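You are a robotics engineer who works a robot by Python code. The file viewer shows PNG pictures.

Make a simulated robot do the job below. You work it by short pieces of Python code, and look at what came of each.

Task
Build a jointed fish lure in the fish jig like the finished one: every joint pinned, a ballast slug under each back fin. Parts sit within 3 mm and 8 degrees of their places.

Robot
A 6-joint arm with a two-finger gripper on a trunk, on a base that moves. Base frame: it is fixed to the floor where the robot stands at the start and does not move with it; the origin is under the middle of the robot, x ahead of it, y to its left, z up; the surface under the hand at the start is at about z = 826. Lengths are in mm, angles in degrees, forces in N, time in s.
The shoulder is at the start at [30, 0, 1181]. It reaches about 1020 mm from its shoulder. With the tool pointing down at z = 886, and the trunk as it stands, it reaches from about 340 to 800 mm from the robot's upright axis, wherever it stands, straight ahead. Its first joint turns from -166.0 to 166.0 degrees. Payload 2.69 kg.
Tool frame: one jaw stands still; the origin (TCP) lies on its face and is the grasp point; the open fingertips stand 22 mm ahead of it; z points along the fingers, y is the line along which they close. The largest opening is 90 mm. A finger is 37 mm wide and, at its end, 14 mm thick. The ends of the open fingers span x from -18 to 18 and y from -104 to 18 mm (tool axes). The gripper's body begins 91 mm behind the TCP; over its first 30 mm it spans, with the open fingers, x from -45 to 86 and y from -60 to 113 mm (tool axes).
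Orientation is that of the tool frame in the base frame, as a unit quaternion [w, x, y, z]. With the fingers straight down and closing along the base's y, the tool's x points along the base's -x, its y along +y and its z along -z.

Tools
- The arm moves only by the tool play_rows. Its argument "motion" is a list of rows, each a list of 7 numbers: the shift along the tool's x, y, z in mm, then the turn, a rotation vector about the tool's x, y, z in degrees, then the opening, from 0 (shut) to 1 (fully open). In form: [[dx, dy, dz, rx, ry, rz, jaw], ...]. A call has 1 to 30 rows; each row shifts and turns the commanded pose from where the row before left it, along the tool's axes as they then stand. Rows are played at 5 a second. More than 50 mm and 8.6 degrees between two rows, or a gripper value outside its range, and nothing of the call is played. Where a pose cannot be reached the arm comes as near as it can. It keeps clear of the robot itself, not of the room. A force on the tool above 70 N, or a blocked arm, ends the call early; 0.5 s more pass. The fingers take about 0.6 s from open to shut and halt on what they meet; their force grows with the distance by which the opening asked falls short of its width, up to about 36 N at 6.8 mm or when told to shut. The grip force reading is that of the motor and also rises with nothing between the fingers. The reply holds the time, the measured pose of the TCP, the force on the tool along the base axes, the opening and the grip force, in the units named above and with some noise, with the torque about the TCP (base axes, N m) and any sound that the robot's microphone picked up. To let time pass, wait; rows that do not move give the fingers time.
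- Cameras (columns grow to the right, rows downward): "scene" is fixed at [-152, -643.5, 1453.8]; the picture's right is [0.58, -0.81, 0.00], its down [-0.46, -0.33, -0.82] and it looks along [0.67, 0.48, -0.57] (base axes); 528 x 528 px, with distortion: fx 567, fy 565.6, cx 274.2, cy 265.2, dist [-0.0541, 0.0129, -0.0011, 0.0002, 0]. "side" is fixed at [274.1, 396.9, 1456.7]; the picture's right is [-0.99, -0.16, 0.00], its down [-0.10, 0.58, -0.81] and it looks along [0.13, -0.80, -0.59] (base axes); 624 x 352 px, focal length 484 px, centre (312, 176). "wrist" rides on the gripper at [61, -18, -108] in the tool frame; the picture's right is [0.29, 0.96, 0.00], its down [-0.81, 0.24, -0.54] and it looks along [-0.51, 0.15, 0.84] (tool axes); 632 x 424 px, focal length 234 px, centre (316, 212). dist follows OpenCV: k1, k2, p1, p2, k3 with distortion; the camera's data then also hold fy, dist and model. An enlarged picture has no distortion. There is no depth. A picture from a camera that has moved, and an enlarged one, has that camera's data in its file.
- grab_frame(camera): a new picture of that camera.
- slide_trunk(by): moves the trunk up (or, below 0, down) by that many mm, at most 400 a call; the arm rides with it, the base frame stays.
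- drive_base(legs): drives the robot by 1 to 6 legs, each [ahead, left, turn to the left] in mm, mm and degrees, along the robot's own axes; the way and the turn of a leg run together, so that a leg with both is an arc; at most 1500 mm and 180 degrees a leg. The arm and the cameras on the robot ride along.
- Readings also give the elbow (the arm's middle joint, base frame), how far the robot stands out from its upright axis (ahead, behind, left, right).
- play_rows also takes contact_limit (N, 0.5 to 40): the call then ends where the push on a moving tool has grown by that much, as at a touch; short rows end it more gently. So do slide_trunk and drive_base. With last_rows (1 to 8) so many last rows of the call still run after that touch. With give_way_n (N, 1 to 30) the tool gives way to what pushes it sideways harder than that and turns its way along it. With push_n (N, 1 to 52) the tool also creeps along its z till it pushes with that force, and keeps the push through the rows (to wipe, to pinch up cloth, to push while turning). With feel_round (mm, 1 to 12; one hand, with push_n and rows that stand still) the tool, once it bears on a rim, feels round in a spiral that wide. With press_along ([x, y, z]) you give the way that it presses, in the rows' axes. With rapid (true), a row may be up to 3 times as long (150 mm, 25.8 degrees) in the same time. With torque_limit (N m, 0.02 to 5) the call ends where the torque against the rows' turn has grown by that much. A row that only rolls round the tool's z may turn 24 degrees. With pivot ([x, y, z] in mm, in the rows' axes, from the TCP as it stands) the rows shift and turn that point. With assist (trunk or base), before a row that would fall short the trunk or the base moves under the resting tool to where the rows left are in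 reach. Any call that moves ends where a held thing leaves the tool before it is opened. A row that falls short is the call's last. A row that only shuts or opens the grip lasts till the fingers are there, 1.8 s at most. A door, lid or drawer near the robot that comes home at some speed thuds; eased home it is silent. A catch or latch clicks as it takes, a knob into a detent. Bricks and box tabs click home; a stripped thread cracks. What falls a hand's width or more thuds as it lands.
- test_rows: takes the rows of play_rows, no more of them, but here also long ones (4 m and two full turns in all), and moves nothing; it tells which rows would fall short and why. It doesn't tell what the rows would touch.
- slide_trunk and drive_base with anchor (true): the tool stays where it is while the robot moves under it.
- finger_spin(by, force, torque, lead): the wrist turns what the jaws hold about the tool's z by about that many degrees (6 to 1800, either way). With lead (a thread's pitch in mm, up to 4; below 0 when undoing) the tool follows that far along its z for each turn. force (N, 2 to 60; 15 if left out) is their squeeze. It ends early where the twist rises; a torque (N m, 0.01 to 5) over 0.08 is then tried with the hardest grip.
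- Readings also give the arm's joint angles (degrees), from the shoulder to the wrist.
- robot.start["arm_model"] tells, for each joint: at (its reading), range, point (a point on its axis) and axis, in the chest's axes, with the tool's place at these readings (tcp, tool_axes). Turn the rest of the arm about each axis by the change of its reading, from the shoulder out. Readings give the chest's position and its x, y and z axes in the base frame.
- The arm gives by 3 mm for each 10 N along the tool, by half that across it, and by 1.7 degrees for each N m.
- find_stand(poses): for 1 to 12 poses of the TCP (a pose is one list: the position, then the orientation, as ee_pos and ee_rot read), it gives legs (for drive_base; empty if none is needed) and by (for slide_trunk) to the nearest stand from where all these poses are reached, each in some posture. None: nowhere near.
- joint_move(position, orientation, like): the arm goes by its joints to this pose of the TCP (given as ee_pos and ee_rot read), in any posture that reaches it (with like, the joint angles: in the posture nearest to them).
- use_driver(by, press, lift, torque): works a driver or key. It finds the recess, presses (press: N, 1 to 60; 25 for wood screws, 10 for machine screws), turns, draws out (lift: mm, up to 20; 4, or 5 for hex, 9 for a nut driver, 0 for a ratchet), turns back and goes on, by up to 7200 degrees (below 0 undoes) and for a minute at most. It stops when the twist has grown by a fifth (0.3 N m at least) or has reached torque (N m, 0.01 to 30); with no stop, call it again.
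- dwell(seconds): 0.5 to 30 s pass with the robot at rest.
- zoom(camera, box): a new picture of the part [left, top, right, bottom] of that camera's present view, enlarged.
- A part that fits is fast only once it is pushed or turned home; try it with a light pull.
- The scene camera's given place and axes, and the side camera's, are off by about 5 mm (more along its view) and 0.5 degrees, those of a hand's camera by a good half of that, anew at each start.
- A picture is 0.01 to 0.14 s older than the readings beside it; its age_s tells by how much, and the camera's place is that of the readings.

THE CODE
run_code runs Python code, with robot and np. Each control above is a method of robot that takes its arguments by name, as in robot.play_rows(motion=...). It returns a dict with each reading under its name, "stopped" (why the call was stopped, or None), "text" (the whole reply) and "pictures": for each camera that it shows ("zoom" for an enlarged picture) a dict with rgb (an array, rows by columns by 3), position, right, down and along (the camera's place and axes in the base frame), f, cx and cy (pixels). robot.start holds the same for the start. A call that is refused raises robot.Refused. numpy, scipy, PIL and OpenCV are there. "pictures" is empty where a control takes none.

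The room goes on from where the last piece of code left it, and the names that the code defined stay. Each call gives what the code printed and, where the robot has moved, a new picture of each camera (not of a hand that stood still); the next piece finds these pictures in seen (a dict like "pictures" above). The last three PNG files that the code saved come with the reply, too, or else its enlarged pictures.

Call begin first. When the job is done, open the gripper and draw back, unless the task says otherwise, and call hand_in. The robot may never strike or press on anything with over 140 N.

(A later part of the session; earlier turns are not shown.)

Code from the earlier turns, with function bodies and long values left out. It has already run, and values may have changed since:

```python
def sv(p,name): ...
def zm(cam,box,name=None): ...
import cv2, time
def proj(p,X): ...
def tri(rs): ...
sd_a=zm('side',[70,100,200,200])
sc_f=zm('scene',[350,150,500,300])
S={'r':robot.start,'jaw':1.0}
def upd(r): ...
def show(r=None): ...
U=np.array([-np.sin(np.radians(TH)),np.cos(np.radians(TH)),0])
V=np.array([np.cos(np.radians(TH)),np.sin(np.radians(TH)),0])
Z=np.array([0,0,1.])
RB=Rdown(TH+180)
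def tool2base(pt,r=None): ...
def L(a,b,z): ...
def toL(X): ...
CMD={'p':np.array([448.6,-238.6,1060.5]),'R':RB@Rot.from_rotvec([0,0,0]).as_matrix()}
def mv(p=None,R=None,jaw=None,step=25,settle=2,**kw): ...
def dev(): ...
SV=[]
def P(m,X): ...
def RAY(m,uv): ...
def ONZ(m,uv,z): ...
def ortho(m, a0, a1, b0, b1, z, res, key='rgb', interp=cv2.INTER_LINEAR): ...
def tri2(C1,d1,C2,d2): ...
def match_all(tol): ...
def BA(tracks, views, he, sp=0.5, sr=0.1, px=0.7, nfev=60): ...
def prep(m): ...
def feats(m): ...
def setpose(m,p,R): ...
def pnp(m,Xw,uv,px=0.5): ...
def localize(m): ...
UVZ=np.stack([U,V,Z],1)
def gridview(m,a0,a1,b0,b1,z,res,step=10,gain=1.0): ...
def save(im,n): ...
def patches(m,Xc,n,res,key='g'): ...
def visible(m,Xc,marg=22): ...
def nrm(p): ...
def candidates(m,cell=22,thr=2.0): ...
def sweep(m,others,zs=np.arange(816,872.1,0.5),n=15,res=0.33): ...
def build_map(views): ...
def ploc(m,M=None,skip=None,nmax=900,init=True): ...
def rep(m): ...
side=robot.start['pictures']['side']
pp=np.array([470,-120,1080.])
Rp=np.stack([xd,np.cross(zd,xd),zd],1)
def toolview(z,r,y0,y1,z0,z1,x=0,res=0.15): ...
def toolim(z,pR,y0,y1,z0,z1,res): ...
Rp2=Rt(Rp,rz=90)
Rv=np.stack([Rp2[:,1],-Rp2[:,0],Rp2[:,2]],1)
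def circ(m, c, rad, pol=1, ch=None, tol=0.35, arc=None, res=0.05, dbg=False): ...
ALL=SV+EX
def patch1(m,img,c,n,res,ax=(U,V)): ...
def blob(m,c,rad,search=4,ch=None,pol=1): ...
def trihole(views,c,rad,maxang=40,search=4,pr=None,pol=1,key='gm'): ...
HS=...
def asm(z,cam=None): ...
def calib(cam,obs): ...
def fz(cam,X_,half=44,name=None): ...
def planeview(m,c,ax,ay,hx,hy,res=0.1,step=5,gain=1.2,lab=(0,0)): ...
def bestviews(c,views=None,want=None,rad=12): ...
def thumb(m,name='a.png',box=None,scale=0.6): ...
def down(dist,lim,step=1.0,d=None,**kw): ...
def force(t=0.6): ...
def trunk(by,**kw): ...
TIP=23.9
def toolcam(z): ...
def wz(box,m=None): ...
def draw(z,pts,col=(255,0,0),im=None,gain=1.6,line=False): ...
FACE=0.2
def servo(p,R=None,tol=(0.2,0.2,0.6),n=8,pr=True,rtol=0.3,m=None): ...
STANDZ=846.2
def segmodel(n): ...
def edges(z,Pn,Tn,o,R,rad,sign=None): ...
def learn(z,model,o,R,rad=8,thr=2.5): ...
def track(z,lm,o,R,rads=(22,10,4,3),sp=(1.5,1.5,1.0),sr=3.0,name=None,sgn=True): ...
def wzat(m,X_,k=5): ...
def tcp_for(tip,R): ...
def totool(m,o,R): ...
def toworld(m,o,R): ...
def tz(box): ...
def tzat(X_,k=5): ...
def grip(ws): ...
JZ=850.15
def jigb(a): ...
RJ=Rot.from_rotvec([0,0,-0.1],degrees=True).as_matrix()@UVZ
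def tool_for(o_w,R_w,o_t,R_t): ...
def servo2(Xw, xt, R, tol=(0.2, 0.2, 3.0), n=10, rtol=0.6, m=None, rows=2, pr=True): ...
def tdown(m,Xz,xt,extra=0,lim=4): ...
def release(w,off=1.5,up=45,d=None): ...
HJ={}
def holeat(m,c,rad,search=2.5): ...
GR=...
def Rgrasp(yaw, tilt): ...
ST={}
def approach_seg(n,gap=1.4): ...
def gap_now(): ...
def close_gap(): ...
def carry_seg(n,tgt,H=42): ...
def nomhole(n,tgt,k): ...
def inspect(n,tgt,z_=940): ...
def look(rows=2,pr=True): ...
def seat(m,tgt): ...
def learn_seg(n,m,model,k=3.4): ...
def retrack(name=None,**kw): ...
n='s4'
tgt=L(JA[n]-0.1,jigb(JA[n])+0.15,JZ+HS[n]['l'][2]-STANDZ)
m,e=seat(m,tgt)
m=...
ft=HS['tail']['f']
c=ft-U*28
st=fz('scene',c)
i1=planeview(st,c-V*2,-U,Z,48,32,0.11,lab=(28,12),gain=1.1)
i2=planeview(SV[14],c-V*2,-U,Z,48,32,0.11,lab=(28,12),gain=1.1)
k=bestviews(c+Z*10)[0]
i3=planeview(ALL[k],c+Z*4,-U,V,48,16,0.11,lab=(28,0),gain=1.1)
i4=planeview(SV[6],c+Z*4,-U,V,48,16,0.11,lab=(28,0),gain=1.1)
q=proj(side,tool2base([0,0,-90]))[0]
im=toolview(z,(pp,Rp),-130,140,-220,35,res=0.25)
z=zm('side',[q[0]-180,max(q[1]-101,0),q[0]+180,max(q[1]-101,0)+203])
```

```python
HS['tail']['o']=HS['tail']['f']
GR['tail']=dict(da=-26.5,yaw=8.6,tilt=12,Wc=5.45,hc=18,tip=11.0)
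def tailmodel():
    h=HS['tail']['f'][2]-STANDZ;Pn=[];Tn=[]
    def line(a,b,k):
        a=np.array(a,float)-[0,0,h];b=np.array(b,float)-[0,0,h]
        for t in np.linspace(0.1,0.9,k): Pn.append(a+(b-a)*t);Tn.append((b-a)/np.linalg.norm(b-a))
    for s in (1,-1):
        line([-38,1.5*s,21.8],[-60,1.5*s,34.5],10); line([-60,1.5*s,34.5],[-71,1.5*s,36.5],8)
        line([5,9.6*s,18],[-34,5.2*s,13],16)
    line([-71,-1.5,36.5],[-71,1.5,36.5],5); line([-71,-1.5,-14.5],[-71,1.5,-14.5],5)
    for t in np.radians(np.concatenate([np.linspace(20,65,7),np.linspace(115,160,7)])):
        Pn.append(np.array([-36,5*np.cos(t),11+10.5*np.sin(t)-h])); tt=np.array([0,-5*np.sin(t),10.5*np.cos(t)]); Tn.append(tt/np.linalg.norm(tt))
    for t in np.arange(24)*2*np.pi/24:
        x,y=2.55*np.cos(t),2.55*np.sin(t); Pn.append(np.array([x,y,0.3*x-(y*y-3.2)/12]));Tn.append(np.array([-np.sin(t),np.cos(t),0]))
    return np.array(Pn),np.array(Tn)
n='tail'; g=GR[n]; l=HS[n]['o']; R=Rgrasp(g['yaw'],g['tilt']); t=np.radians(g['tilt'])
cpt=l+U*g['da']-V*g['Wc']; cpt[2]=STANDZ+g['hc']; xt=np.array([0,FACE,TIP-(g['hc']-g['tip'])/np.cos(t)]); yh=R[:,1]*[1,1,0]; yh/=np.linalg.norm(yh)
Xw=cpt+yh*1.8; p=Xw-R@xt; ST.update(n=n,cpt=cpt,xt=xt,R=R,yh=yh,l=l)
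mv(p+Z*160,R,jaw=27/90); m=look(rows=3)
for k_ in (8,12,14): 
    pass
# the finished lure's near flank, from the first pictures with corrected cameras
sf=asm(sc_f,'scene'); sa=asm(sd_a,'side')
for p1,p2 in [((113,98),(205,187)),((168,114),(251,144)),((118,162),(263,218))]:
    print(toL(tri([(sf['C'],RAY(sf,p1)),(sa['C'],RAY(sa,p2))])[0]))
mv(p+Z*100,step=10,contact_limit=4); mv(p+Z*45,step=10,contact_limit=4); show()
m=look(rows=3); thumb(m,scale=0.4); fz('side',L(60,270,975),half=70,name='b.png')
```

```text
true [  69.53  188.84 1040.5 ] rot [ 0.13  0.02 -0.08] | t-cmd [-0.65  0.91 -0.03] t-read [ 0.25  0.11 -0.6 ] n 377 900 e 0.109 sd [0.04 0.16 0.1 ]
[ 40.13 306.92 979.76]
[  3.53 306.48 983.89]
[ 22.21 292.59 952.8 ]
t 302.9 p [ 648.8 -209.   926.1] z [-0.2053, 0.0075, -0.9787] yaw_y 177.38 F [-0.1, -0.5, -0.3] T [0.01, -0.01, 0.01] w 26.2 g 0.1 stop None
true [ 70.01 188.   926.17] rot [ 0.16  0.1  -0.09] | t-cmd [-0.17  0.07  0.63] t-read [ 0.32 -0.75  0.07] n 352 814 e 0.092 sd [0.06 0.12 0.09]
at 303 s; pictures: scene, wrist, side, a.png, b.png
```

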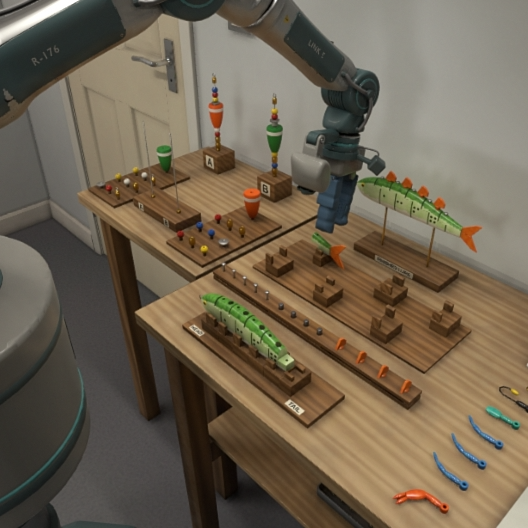

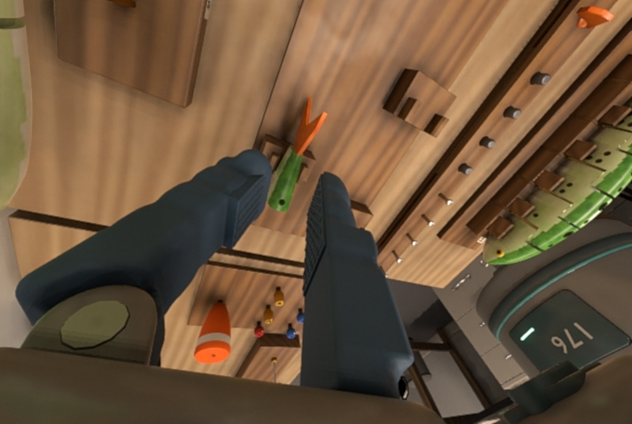

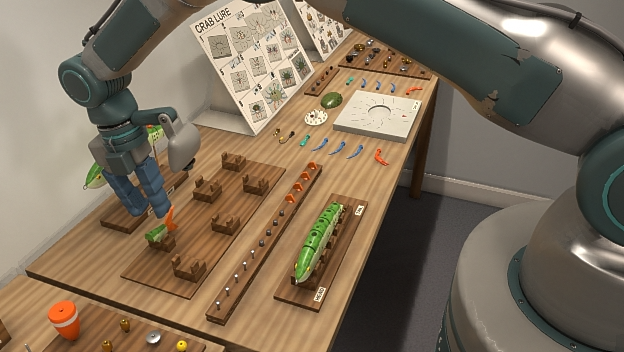

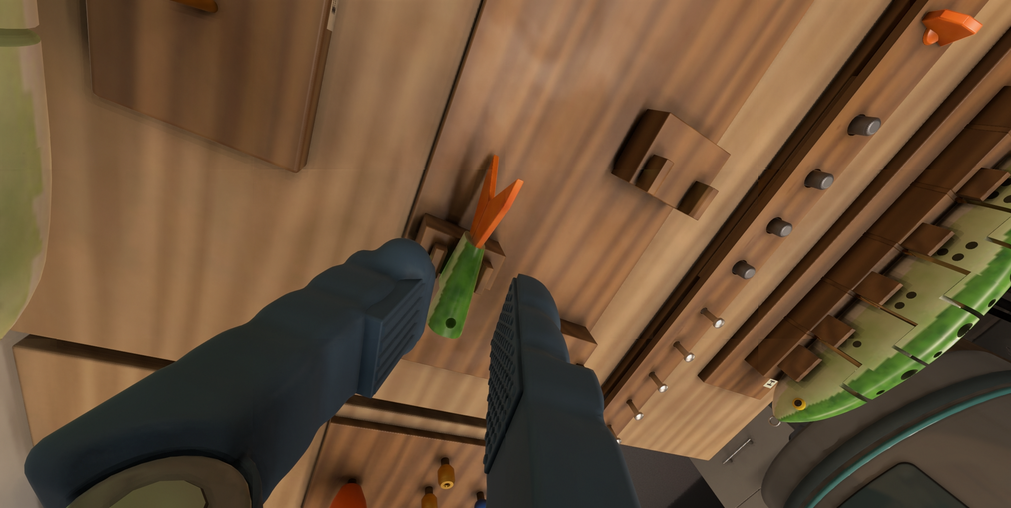

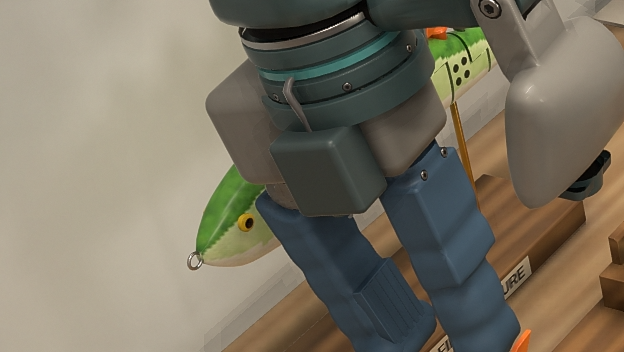

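```python
ST['cpt']=ST['cpt']+U*0.5-V*0.07; Xw=ST['cpt']+ST['yh']*1.8
m=servo2(Xw+Z*45,ST['xt'],ST['R'],tol=(0.6,0.45,3),m=m,rows=3)
tdown(m,Xw[2],ST['xt'],extra=0); m=look(rows=3); print('F',force(),'tip above floor %.2f'%((m['p']+m['R']@[0,FACE,TIP])[2]-STANDZ))
ST['zx']=-34; learn_seg(n,m,tailmodel(),k=2.8); print(gap_now())
```

```text
servo 0 err [ 0.69 -0.2  -0.62] rot [-0.22 -0.11  0.14] n 352
  servo 1 err [-0.08 -0.05 -0.28] rot [-0.27 -0.13  0.14] n 369
true [ 70.9  187.58 881.08] rot [ 0.02  0.05 -0.  ] | t-cmd [ 0.12 -0.26  0.24] t-read [0.44 0.   0.18] n 201 485 e 0.103 sd [0.12 0.15 0.1 ]
F [-0.04 -0.2  -0.3 ] tip above floor 11.52
hole off [0.36 0.01 0.  ] r 2.66 e 0.114
2.1161179814354236
at 308 s; pictures: scene, wrist, side, a.png
```

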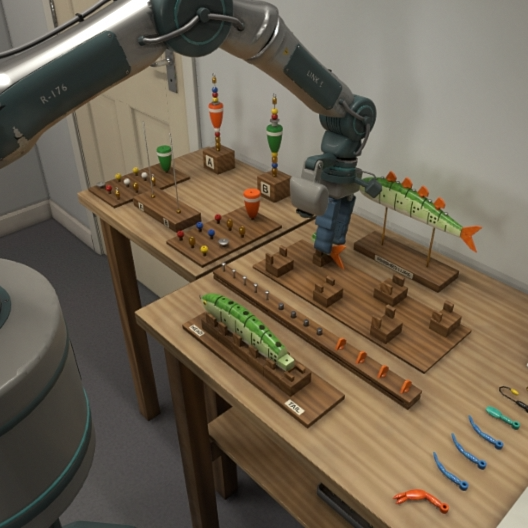

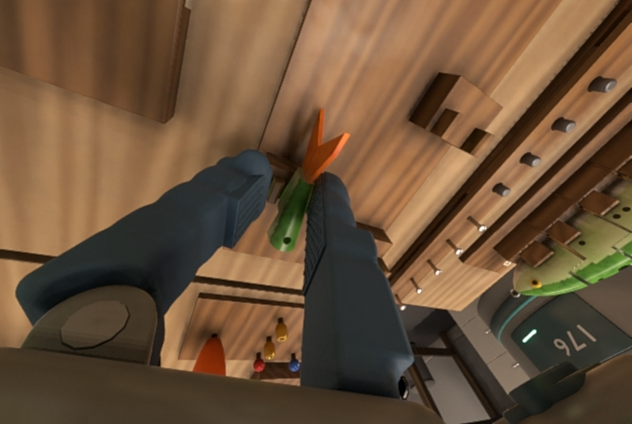

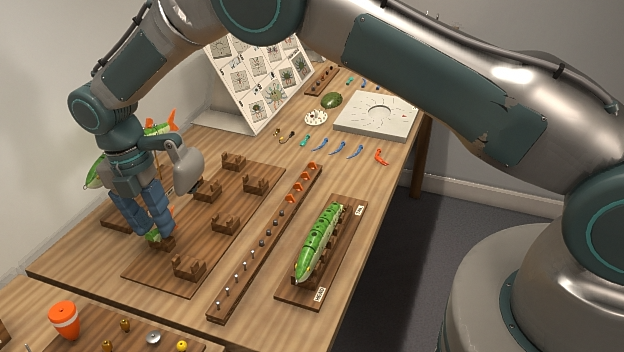

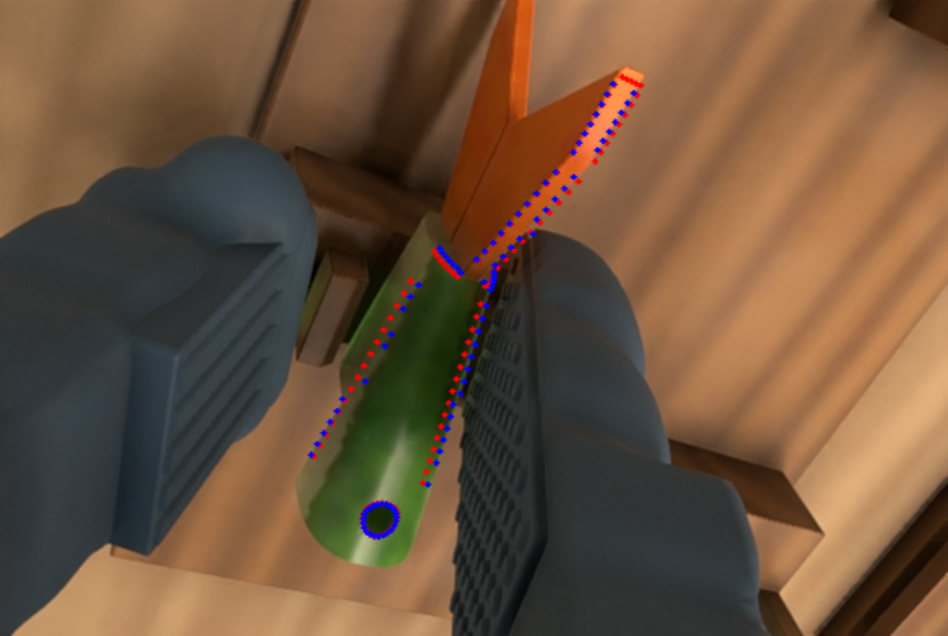

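```python
def chroma(z):
    f=z['rgb'].astype(np.float32); z['gm']=150*(f[...,0]-f[...,1])/(f.sum(2)+30)*2+0.15*f[...,1]; return z
def tailmodel2():
    Pn,Tn=tailmodel(); h=HS['tail']['f'][2]-STANDZ; Pn=list(Pn);Tn=list(Tn)
    def line(a,b,k):
        a=np.array(a,float)-[0,0,h];b=np.array(b,float)-[0,0,h]
        for t in np.linspace(0.1,0.9,k): Pn.append(a+(b-a)*t);Tn.append((b-a)/np.linalg.norm(b-a))
    line([-71,1.5,36],[-55,1.5,11],10); line([-55,-1.5,11],[-71,-1.5,-14.5],12); line([-60,1.5,-12.5],[-38,1.5,-0.5],12); line([-71,1.5,-14.5],[-60,1.5,-12.5],6)
    line([-71.7,-1.5,36.5],[-71.7,1.5,36.5],5); line([-34,5.3,9],[-12,8.1,11],10)
    return np.array(Pn),np.array(Tn)
ST['k']=2.4; o_t,R_t=totool(m,ST['l'],RJ); ST['zc']=o_t+R_t@[-43,0,-12]
z=chroma(tzat(ST['zc'],k=2.4)); md=tailmodel2(); ST['lm']=learn(z,md,o_t,R_t,rad=4,thr=3.5); ST['o'],ST['Rs']=o_t,R_t
im=draw(z,o_t+ST['lm'][0]@R_t.T,col=(0,0,255),gain=1); save(cv2.resize(im,None,fx=1.5,fy=1.5),'a.png')
def retrack(name=None,**kw):
    z=tzat(ST['zc'],k=ST['k'])
    if ST['n']=='tail': chroma(z); kw['rads']=(12,6,3,3)
    ST['o'],ST['Rs']=track(z,ST['lm'],ST['o'],ST['Rs'],name=name,**kw)
close_gap(); retrack('b.png')
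```

```text
gap 2.05 tip above floor 11.52
  track [-0.07 -1.68  0.28  0.03  0.08  0.31] in 129 of 137 sd [0.05 0.05 0.12 0.06 0.09 0.06]
  gap 0.44 tip above floor 11.27
  track [ 0.01 -0.01 -0.03  0.01 -0.02  0.01] in 128 of 137 sd [0.05 0.05 0.11 0.06 0.09 0.06]
at 308 s; pictures: scene, wrist, side, a.png, b.png
```

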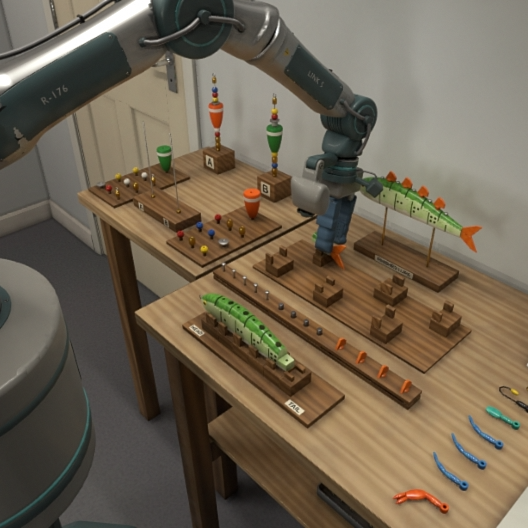

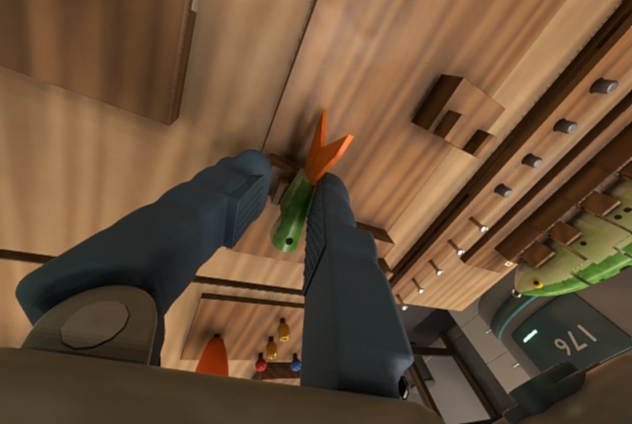

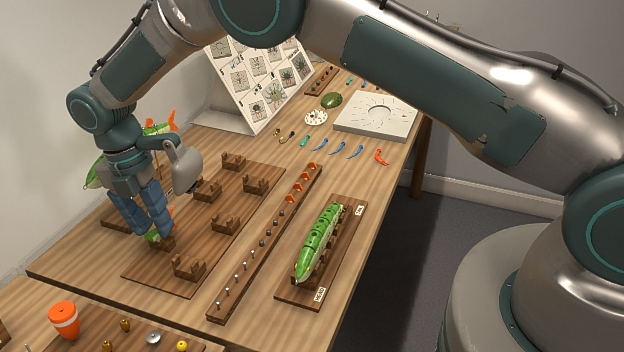

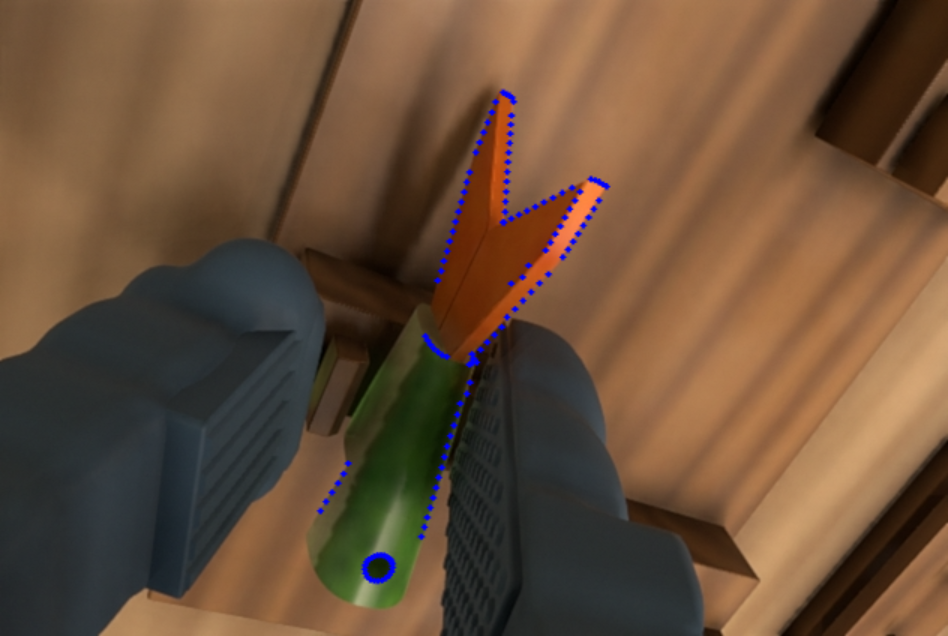

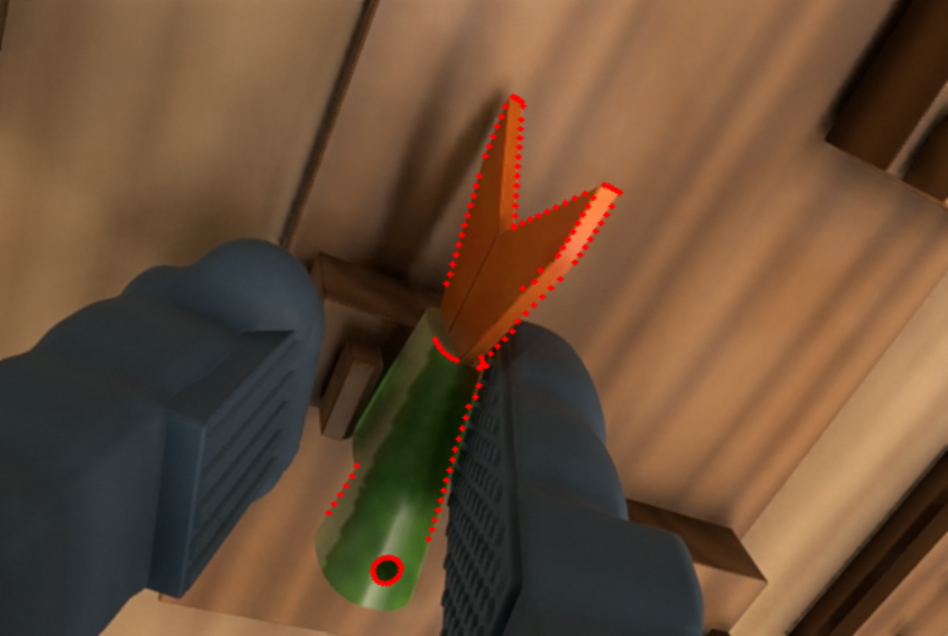

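```python
grip([22,18.5,15,11.5]); retrack('a.png'); print(gap_now(),force())
trunk(4); retrack(); r=upd(robot.dwell(seconds=3)); retrack('b.png'); show()
```

```text
STOP stopped in row 6: the held thing left the tool; the commanded pose is now the measured one
  grip w 12.6 g 3.7 F [-0.37  0.18  0.3 ]
  track [ 1.2   0.45  0.84  2.7   0.06 -2.08] in 118 of 137 sd [0.05 0.05 0.11 0.07 0.09 0.07]
0.4216053790312689 [-0.27  0.16 -0.6 ]
  track [-0.   -0.08  0.01  0.43 -0.16  0.04] in 115 of 137 sd [0.05 0.06 0.11 0.07 0.09 0.07]
  track [-0.01  0.02  0.    0.03 -0.02 -0.  ] in 116 of 137 sd [0.05 0.06 0.11 0.07 0.09 0.07]
t 316.1 p [ 649.4 -208.2  884.4] z [-0.2094, 0.0087, -0.9778] yaw_y 177.55 F [0.4, 0.5, -1.2] T [0.02, -0.01, 0.02] w 12.8 g 6.3 stop None
at 316 s; pictures: scene, wrist, side, a.png, b.png
```

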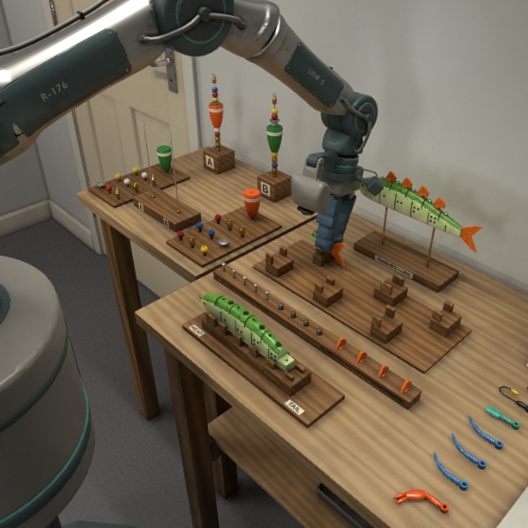

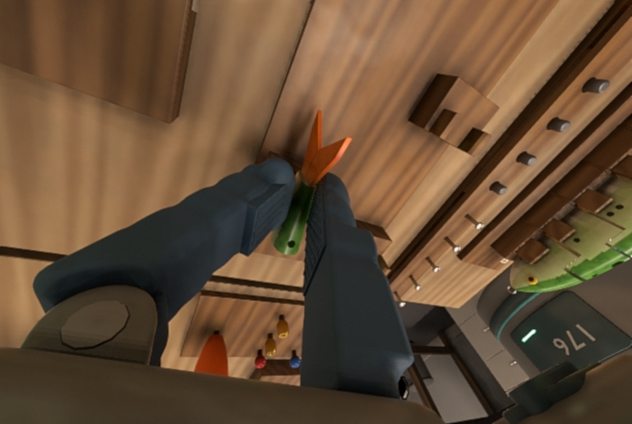

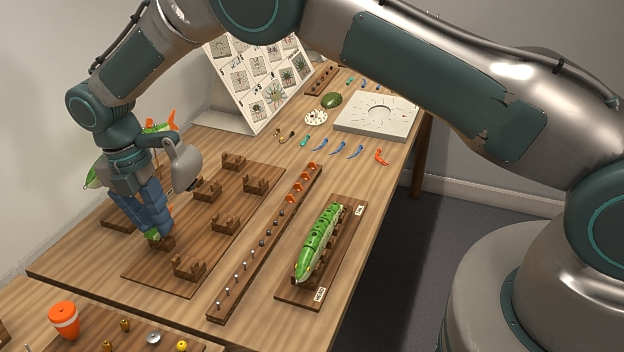

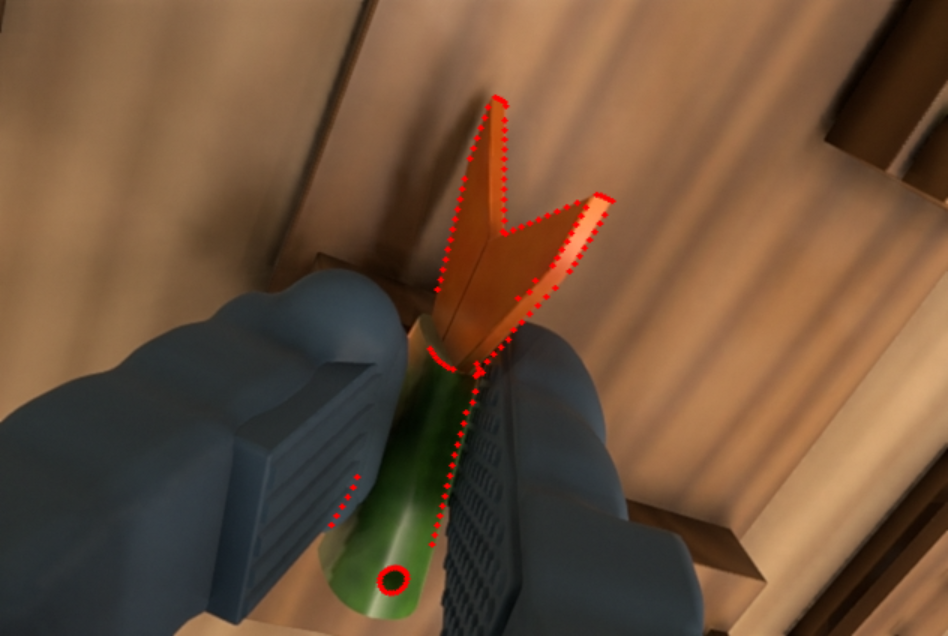

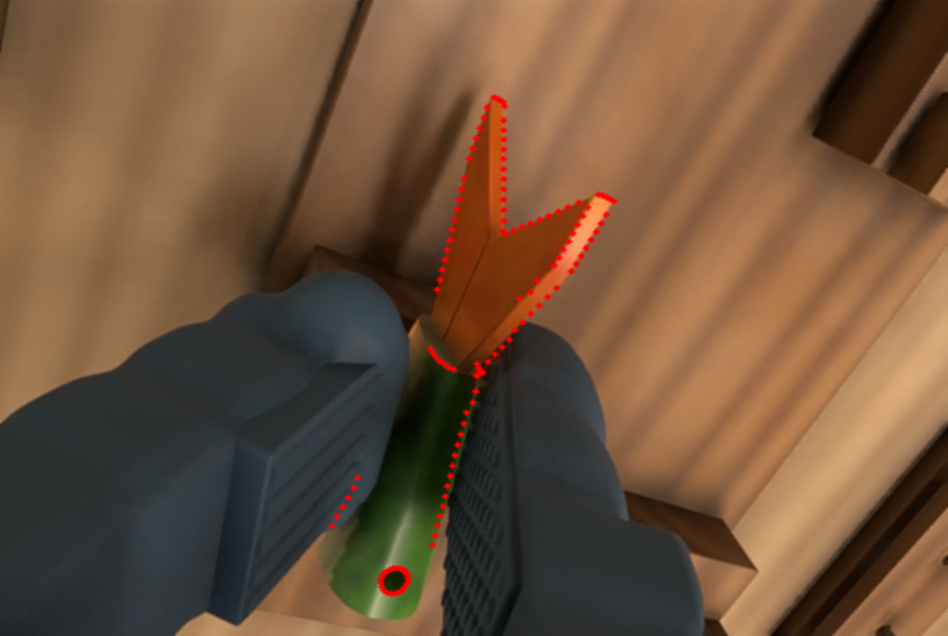

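```python
ST['bx']=-16
tgt=L(-100.15,jigb(-100.15)+0.35,JZ+HS[n]['f'][2]-STANDZ)
m=carry_seg(n,tgt,H=36); retrack(); show(); thumb(m)
pt,R=tool_for(tgt,RJ,ST['o'],ST['Rs'])
for q in ([-18,FACE,TIP],[-18,FACE,TIP-8],[18,FACE,TIP]): print(toL(pt+R@q))
```

```text
track [ 0.02 -0.02 -0.02 -0.02  0.01 -0.07] in 118 of 137 sd [0.05 0.06 0.12 0.07 0.09 0.08]
tool [-126.72  -89.8   884.03] [-14.91   0.65  -7.03]
  track [ 0.05  0.04 -0.09 -0.06  0.11 -0.16] in 112 of 137 sd [0.05 0.06 0.13 0.08 0.09 0.08]
  servo 0 err [-0.35 -0.86  0.82] rot [ 0.27 -0.06  0.3 ] n 232
  servo 1 err [-0.33 -0.07  0.61] rot [ 0.29 -0.1   0.31] n 236
  servo 2 err [0.45 0.1  0.04] rot [ 0.27 -0.09  0.3 ] n 229
  servo 3 err [0.41 0.11 0.07] rot [ 0.28 -0.1   0.3 ] n 230
  servo 4 err [-0.26  0.52  0.49] rot [ 0.28 -0.1   0.31] n 229
  servo 5 err [-0.13  0.02 -0.14] rot [ 0.27 -0.07  0.29] n 228
true [-127.55  -89.68  892.29] rot [-0.02 -0.05  0.  ] | t-cmd [-0.89 -0.03 -0.01] t-read [ 0.18  0.45 -0.71] n 182 435 e 0.024 sd [0.09 0.1  0.18]
[ 0.33  0.14 -0.5 ] belly err [-0.75 -0.06  8.14]
  track [ 0.13 -0.05 -0.31 -0.14  0.18 -0.23] in 95 of 137 sd [0.07 0.11 0.25 0.1  0.11 0.1 ]
t 329.8 p [ 336.4 -347.3  892.9] z [-0.2587, 0.0248, -0.9656] yaw_y 175.88 F [0.2, 0.3, -0.5] T [-0.01, 0.04, -0.06] w 12.8 g 6.7 stop None
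[-109.61  -98.08  861.59]
[-109.44  -96.06  869.32]
[-145.36  -93.92  861.25]
at 330 s; pictures: scene, wrist, side, b.png, a.png
```

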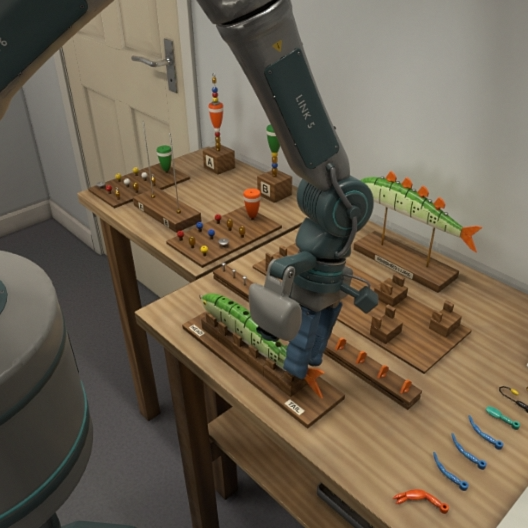

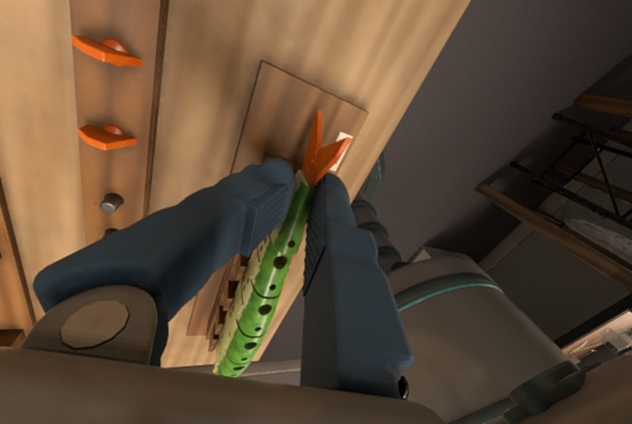

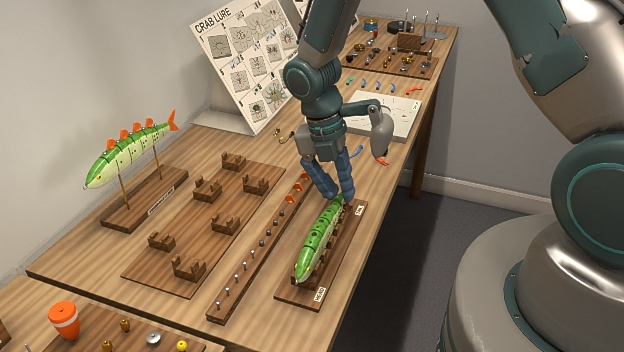

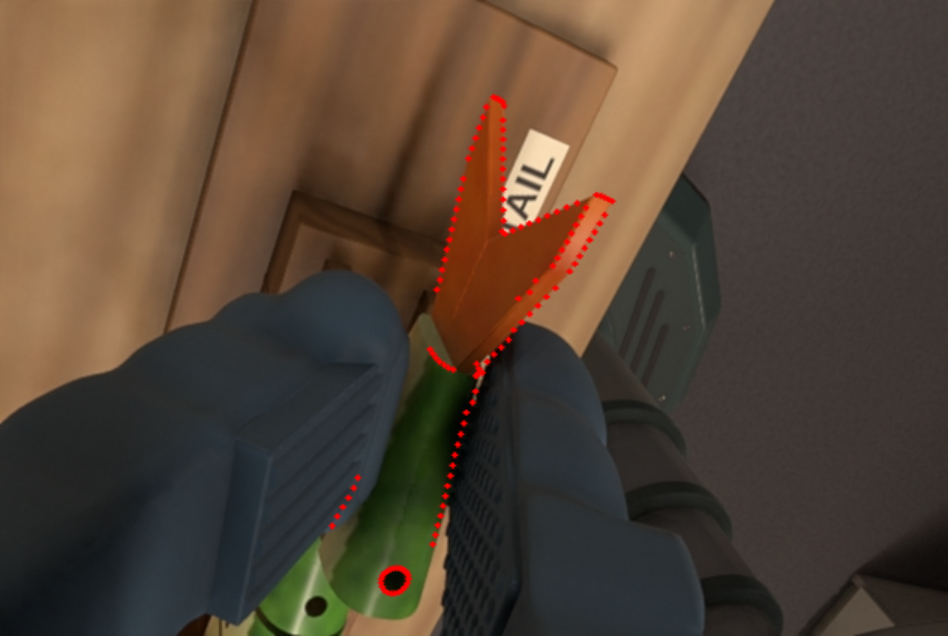

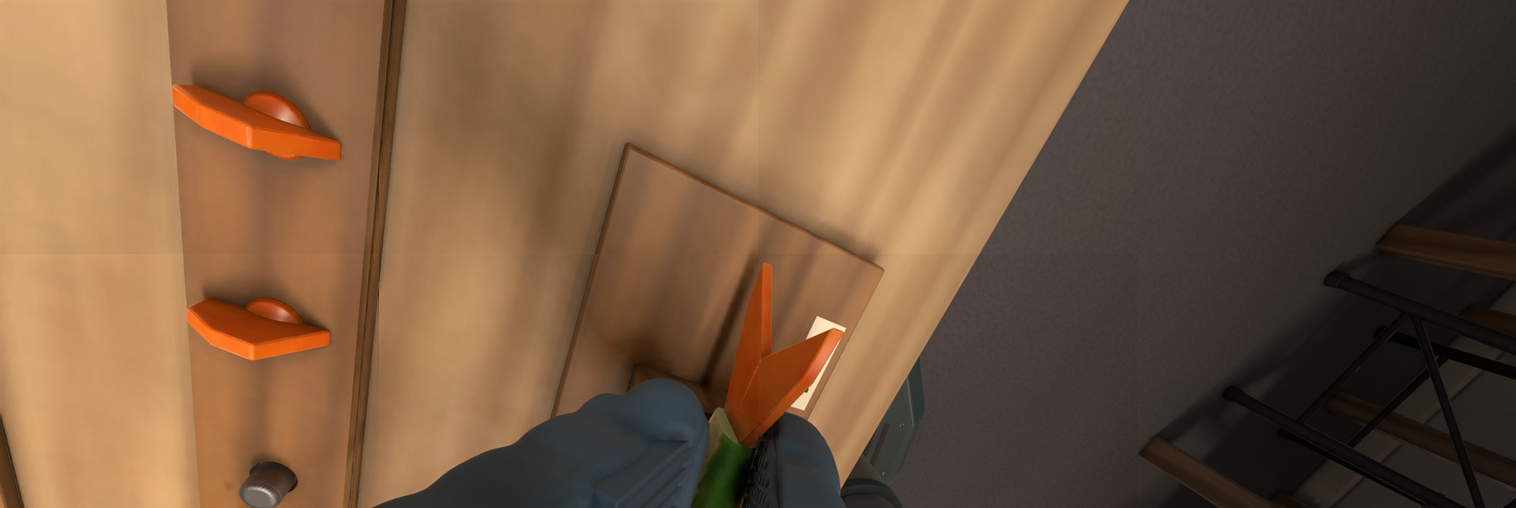

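```python
m=servo2(ST['Xb']+Z*8,ST['xb'],ST['Rp'],tol=(0.25,0.3,1.5),m=m)
m,e=seat(m,tgt)
```

```text
servo 0 err [ 0.75  0.06 -0.14] rot [ 0.29 -0.03  0.29] n 182
  servo 1 err [ 0.69  0.03 -0.05] rot [ 0.28 -0.04  0.29] n 181
  servo 2 err [-0.71 -0.14  0.55] rot [ 0.32 -0.03  0.29] n 187
  servo 3 err [-0.68 -0.18  0.55] rot [ 0.31 -0.04  0.29] n 187
  servo 4 err [ 0.1   0.09 -0.09] rot [ 0.34 -0.04  0.29] n 183
[-0.51  0.51 -0.7 ] belly err [-0.35 -0.36 -0.04]
  track [-0.14  0.07  0.2   0.31  0.17 -0.17] in 91 of 137 sd [0.07 0.11 0.25 0.11 0.1  0.09]
[-100.44  -89.07  880.  ] [-100.15  -88.47  880.38]
at 334 s; pictures: scene, wrist, side, b.png
```

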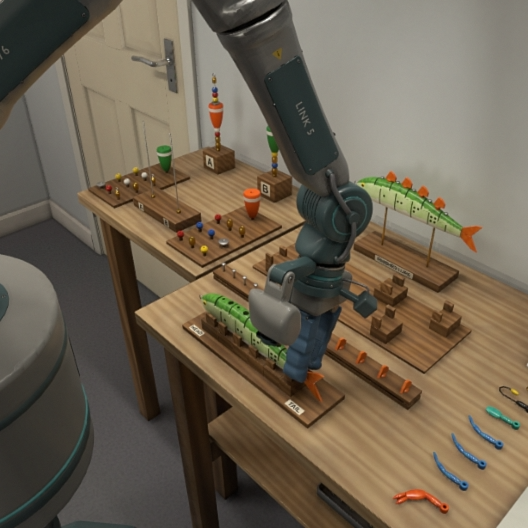

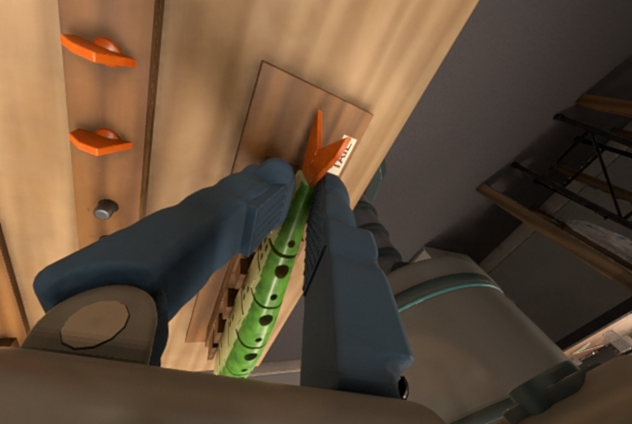

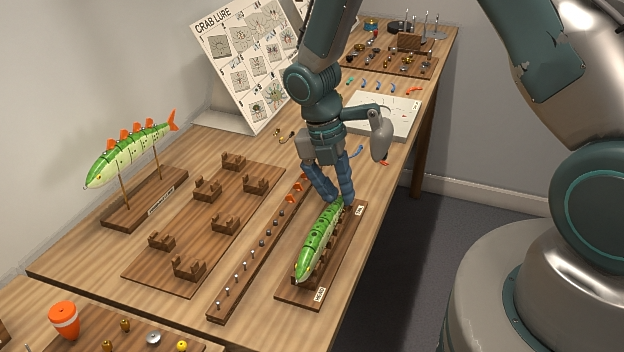

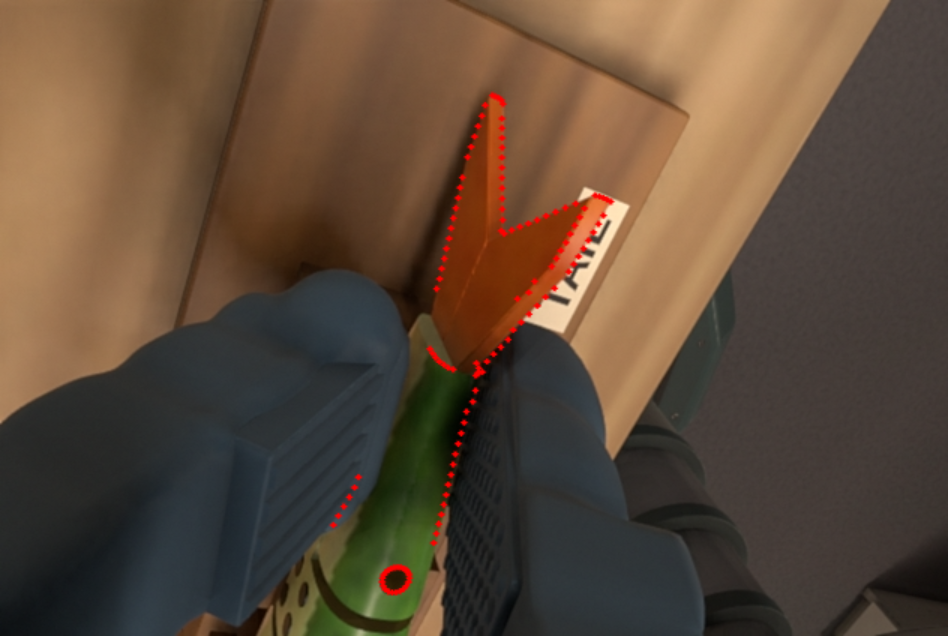

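```python
for i in range(4):
    fo=toL(toworld(m,ST['o'],ST['Rs'])[0]); e=np.array([-100.15,-88.4,880.4])-fo; print(fo,e,force())
    if abs(e[0])<0.35 and abs(e[1])<0.3: break
    mv(CMD['p']+UVZ@(e*[0.8,0.8,0.8])); m=look(pr=False); retrack()
```

```text
[-100.44  -89.07  880.  ] [0.29 0.67 0.4 ] [-0.49  0.61 -0.4 ]
  track [-0.    0.08  0.11 -0.12 -0.05  0.05] in 88 of 137 sd [0.07 0.11 0.25 0.1  0.1  0.11]
[-100.51  -88.42  881.03] [ 0.36  0.02 -0.63] [-0.16  0.75 -0.2 ]
  track [ 0.01 -0.07 -0.14  0.13  0.01 -0.  ] in 91 of 137 sd [0.07 0.11 0.25 0.1  0.1  0.1 ]
[-99.78 -89.08 880.19] [-0.37  0.68  0.21] [ 0.61 -0.53 -0.4 ]
  track [ 0.02  0.01 -0.02 -0.04 -0.01 -0.02] in 89 of 137 sd [0.07 0.12 0.26 0.11 0.1  0.1 ]
[-99.82 -89.01 880.25] [-0.33  0.61  0.15] [-0.49  0.61 -0.6 ]
  track [-0.    0.11  0.06 -0.19 -0.04 -0.13] in 85 of 137 sd [0.07 0.12 0.25 0.1  0.1  0.1 ]
at 339 s; pictures: scene, wrist, side, 1667_zoom.png, 1668_zoom.png, 1669_zoom.png
```

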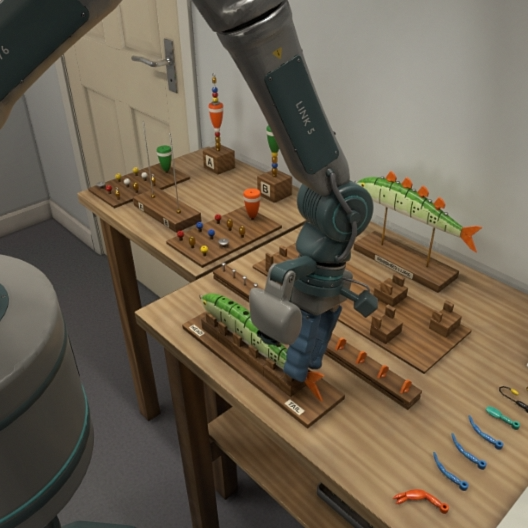

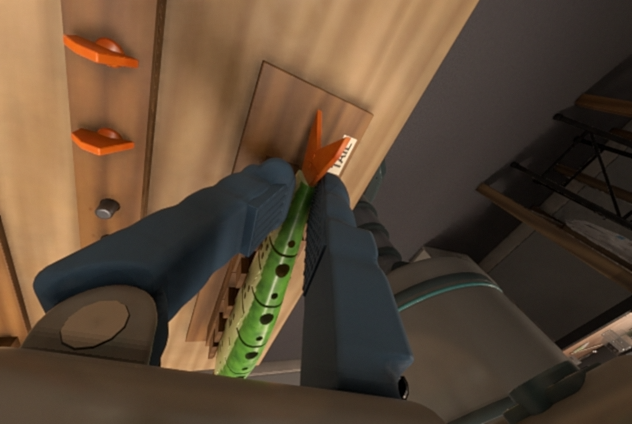

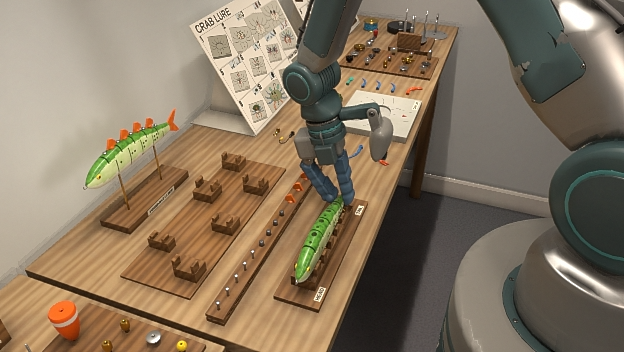

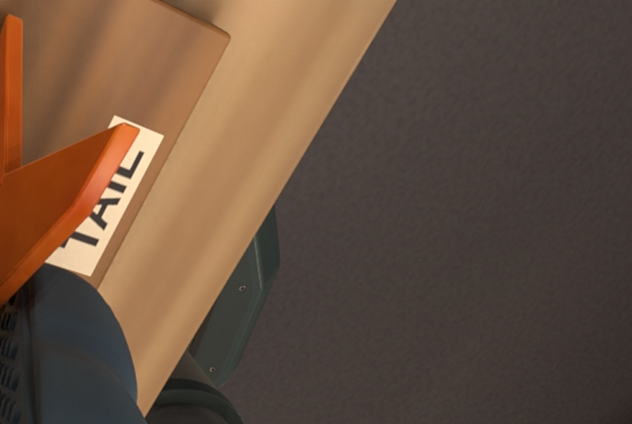

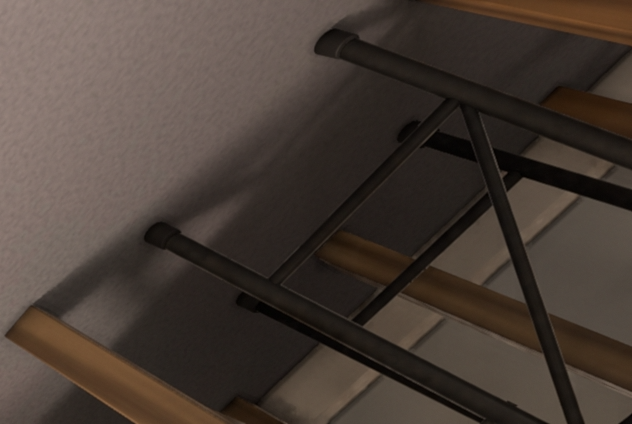

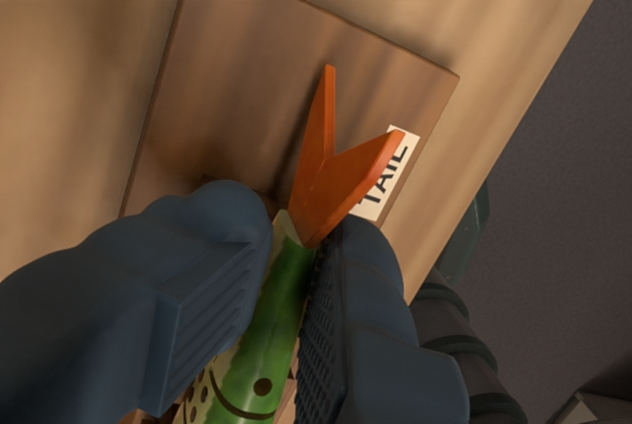

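```python
fo=toL(toworld(m,ST['o'],ST['Rs'])[0]); print(fo)
if np.abs(fo-[-100.15,-88.4,880.4]).max()<0.7:
    release(22,off=1.2); m=inspect(n,tgt); print(toL(HJ['s4']['l']))
    fz('scene',L(-40,-88,875),half=72,name='b.png')
```

```text
[-100.41  -88.35  880.92]
  open 21.5 [-0.47 -1.33  0.8 ]
true [ -34.01 -105.99  938.55] rot [-0.15  0.24  0.17] | t-cmd [-1.22  0.53 -1.45] t-read [0.22 0.55 0.85] n 309 884 e 0.074 sd [0.07 0.11 0.06]
tail f [-100.17  -88.18  880.38] nominal [-100.15  -88.47  880.38] r 1.87 e 0.038 q 0.83 cam [-100.97  -87.86 1048.36]
[-100.16  -88.09  867.07]
at 346 s; pictures: scene, wrist, side, a.png, b.png
```

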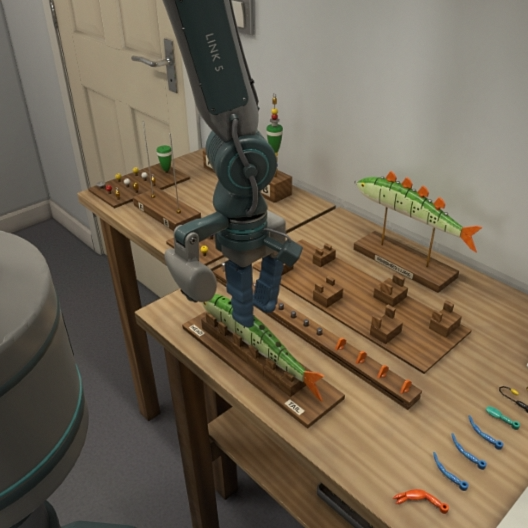

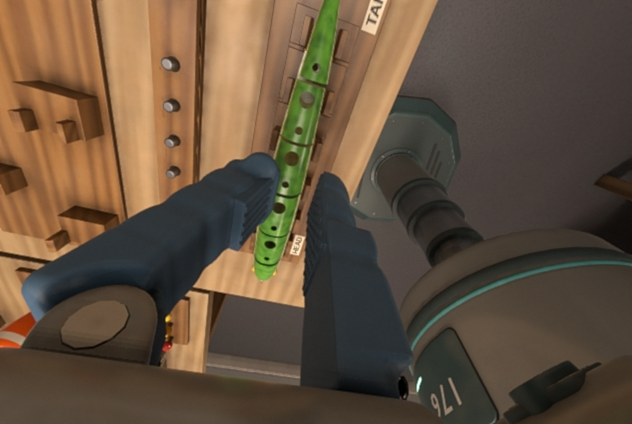

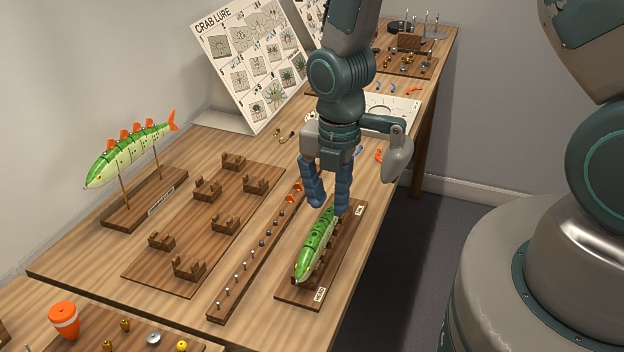

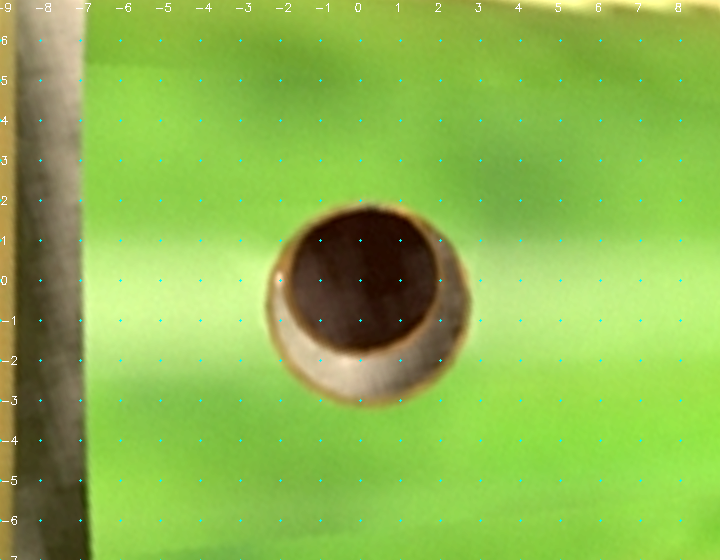

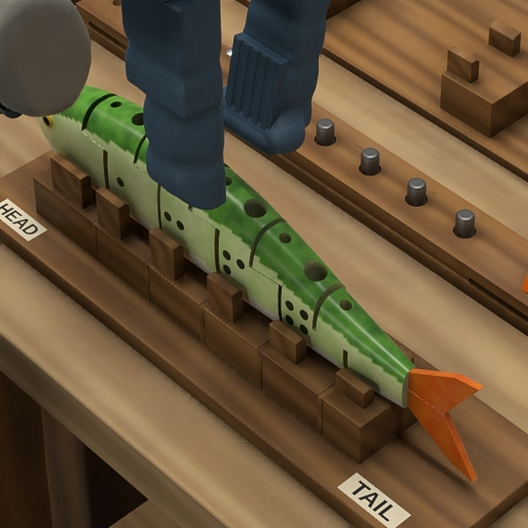

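```python
HJ['tail']['f']=L(-100.4,-88.8,880.38)
print(S['r']['trunk travel left (down, up)'], S['r']['joint angles'])
def steel(m):
    f=m['rgb'].astype(np.float32); m['st']=300*(f[...,2]+3)/(f[...,0]+f[...,2]+6); return m
for m in ALL: steel(m)
PH=[trihole(ALL,L(a,16.35,852),3.5,maxang=32,search=1.5,pr='pin',pol=-1,key='st') for a in (173.7,143.7,113.7,83.7,53.7)]
mv(L(60,-40,950),RB,jaw=0.3); mv(L(90,-45,890)); m=look(rows=3)
z=wzat(m,L(113.7,16.35,846),k=6)
vd=L(113.7,16.35,846)-m['C']; hx=np.cross(vd,Z); hx/=np.linalg.norm(hx); print(np.degrees(np.arccos(-vd[2]/np.linalg.norm(vd))))
i1=planeview(z,L(113.7,16.35,846),hx,Z,8,14,0.04,step=2,lab=(0,846),gain=1.3)
s=fz('scene',L(143.7,16.35,846)); vd=L(143.7,16.35,846)-s['C']; hx=np.cross(vd,Z); hx/=np.linalg.norm(hx)
i2=planeview(s,L(173.7,16.35,846),hx,Z,8,14,0.04,step=2,lab=(0,846),gain=1.3)
s=fz('side',L(143.7,16.35,846)); vd=L(143.7,16.35,846)-s['C']; hx=np.cross(vd,Z); hx/=np.linalg.norm(hx)
i3=planeview(s,L(173.7,16.35,846),hx,Z,8,14,0.04,step=2,lab=(0,846),gain=1.3)
save(np.hstack([i1,i2,i3]),'a.png'); sv(z,'b.png')
```

```text
[-301.0, 239.0] [39.1, 36.5, 0.0, 130.5, -1.3, 12.7, -116.2]
pin [173.55  16.63 853.77] d 7.16 [0.04, 0.04]
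pin [143.57  16.63 853.69] d 7.07 [0.03, 0.04, 0.01, 0.03]
pin [113.64  16.58 853.6 ] d 7.15 [0.07, 0.01, 0.04, 0.03, 0.04, 0.05]
pin [ 83.65  16.53 853.57] d 7.16 [0.08, 0.0, 0.03, 0.01, 0.04, 0.07, 0.02]
pin [ 53.65  16.47 853.56] d 7.06 [0.1, 0.1, 0.12, 0.07, 0.03, 0.02, 0.2, 0.02]
true [ 90.48 -44.08 891.37] rot [ 0.16 -0.15  0.23] | t-cmd [0.48 0.92 1.37] t-read [ 0.09  0.87 -0.23] n 436 900 e 0.047 sd [0.03 0.07 0.04]
33.00536110022573
at 349 s; pictures: scene, wrist, side, a.png, b.png
```

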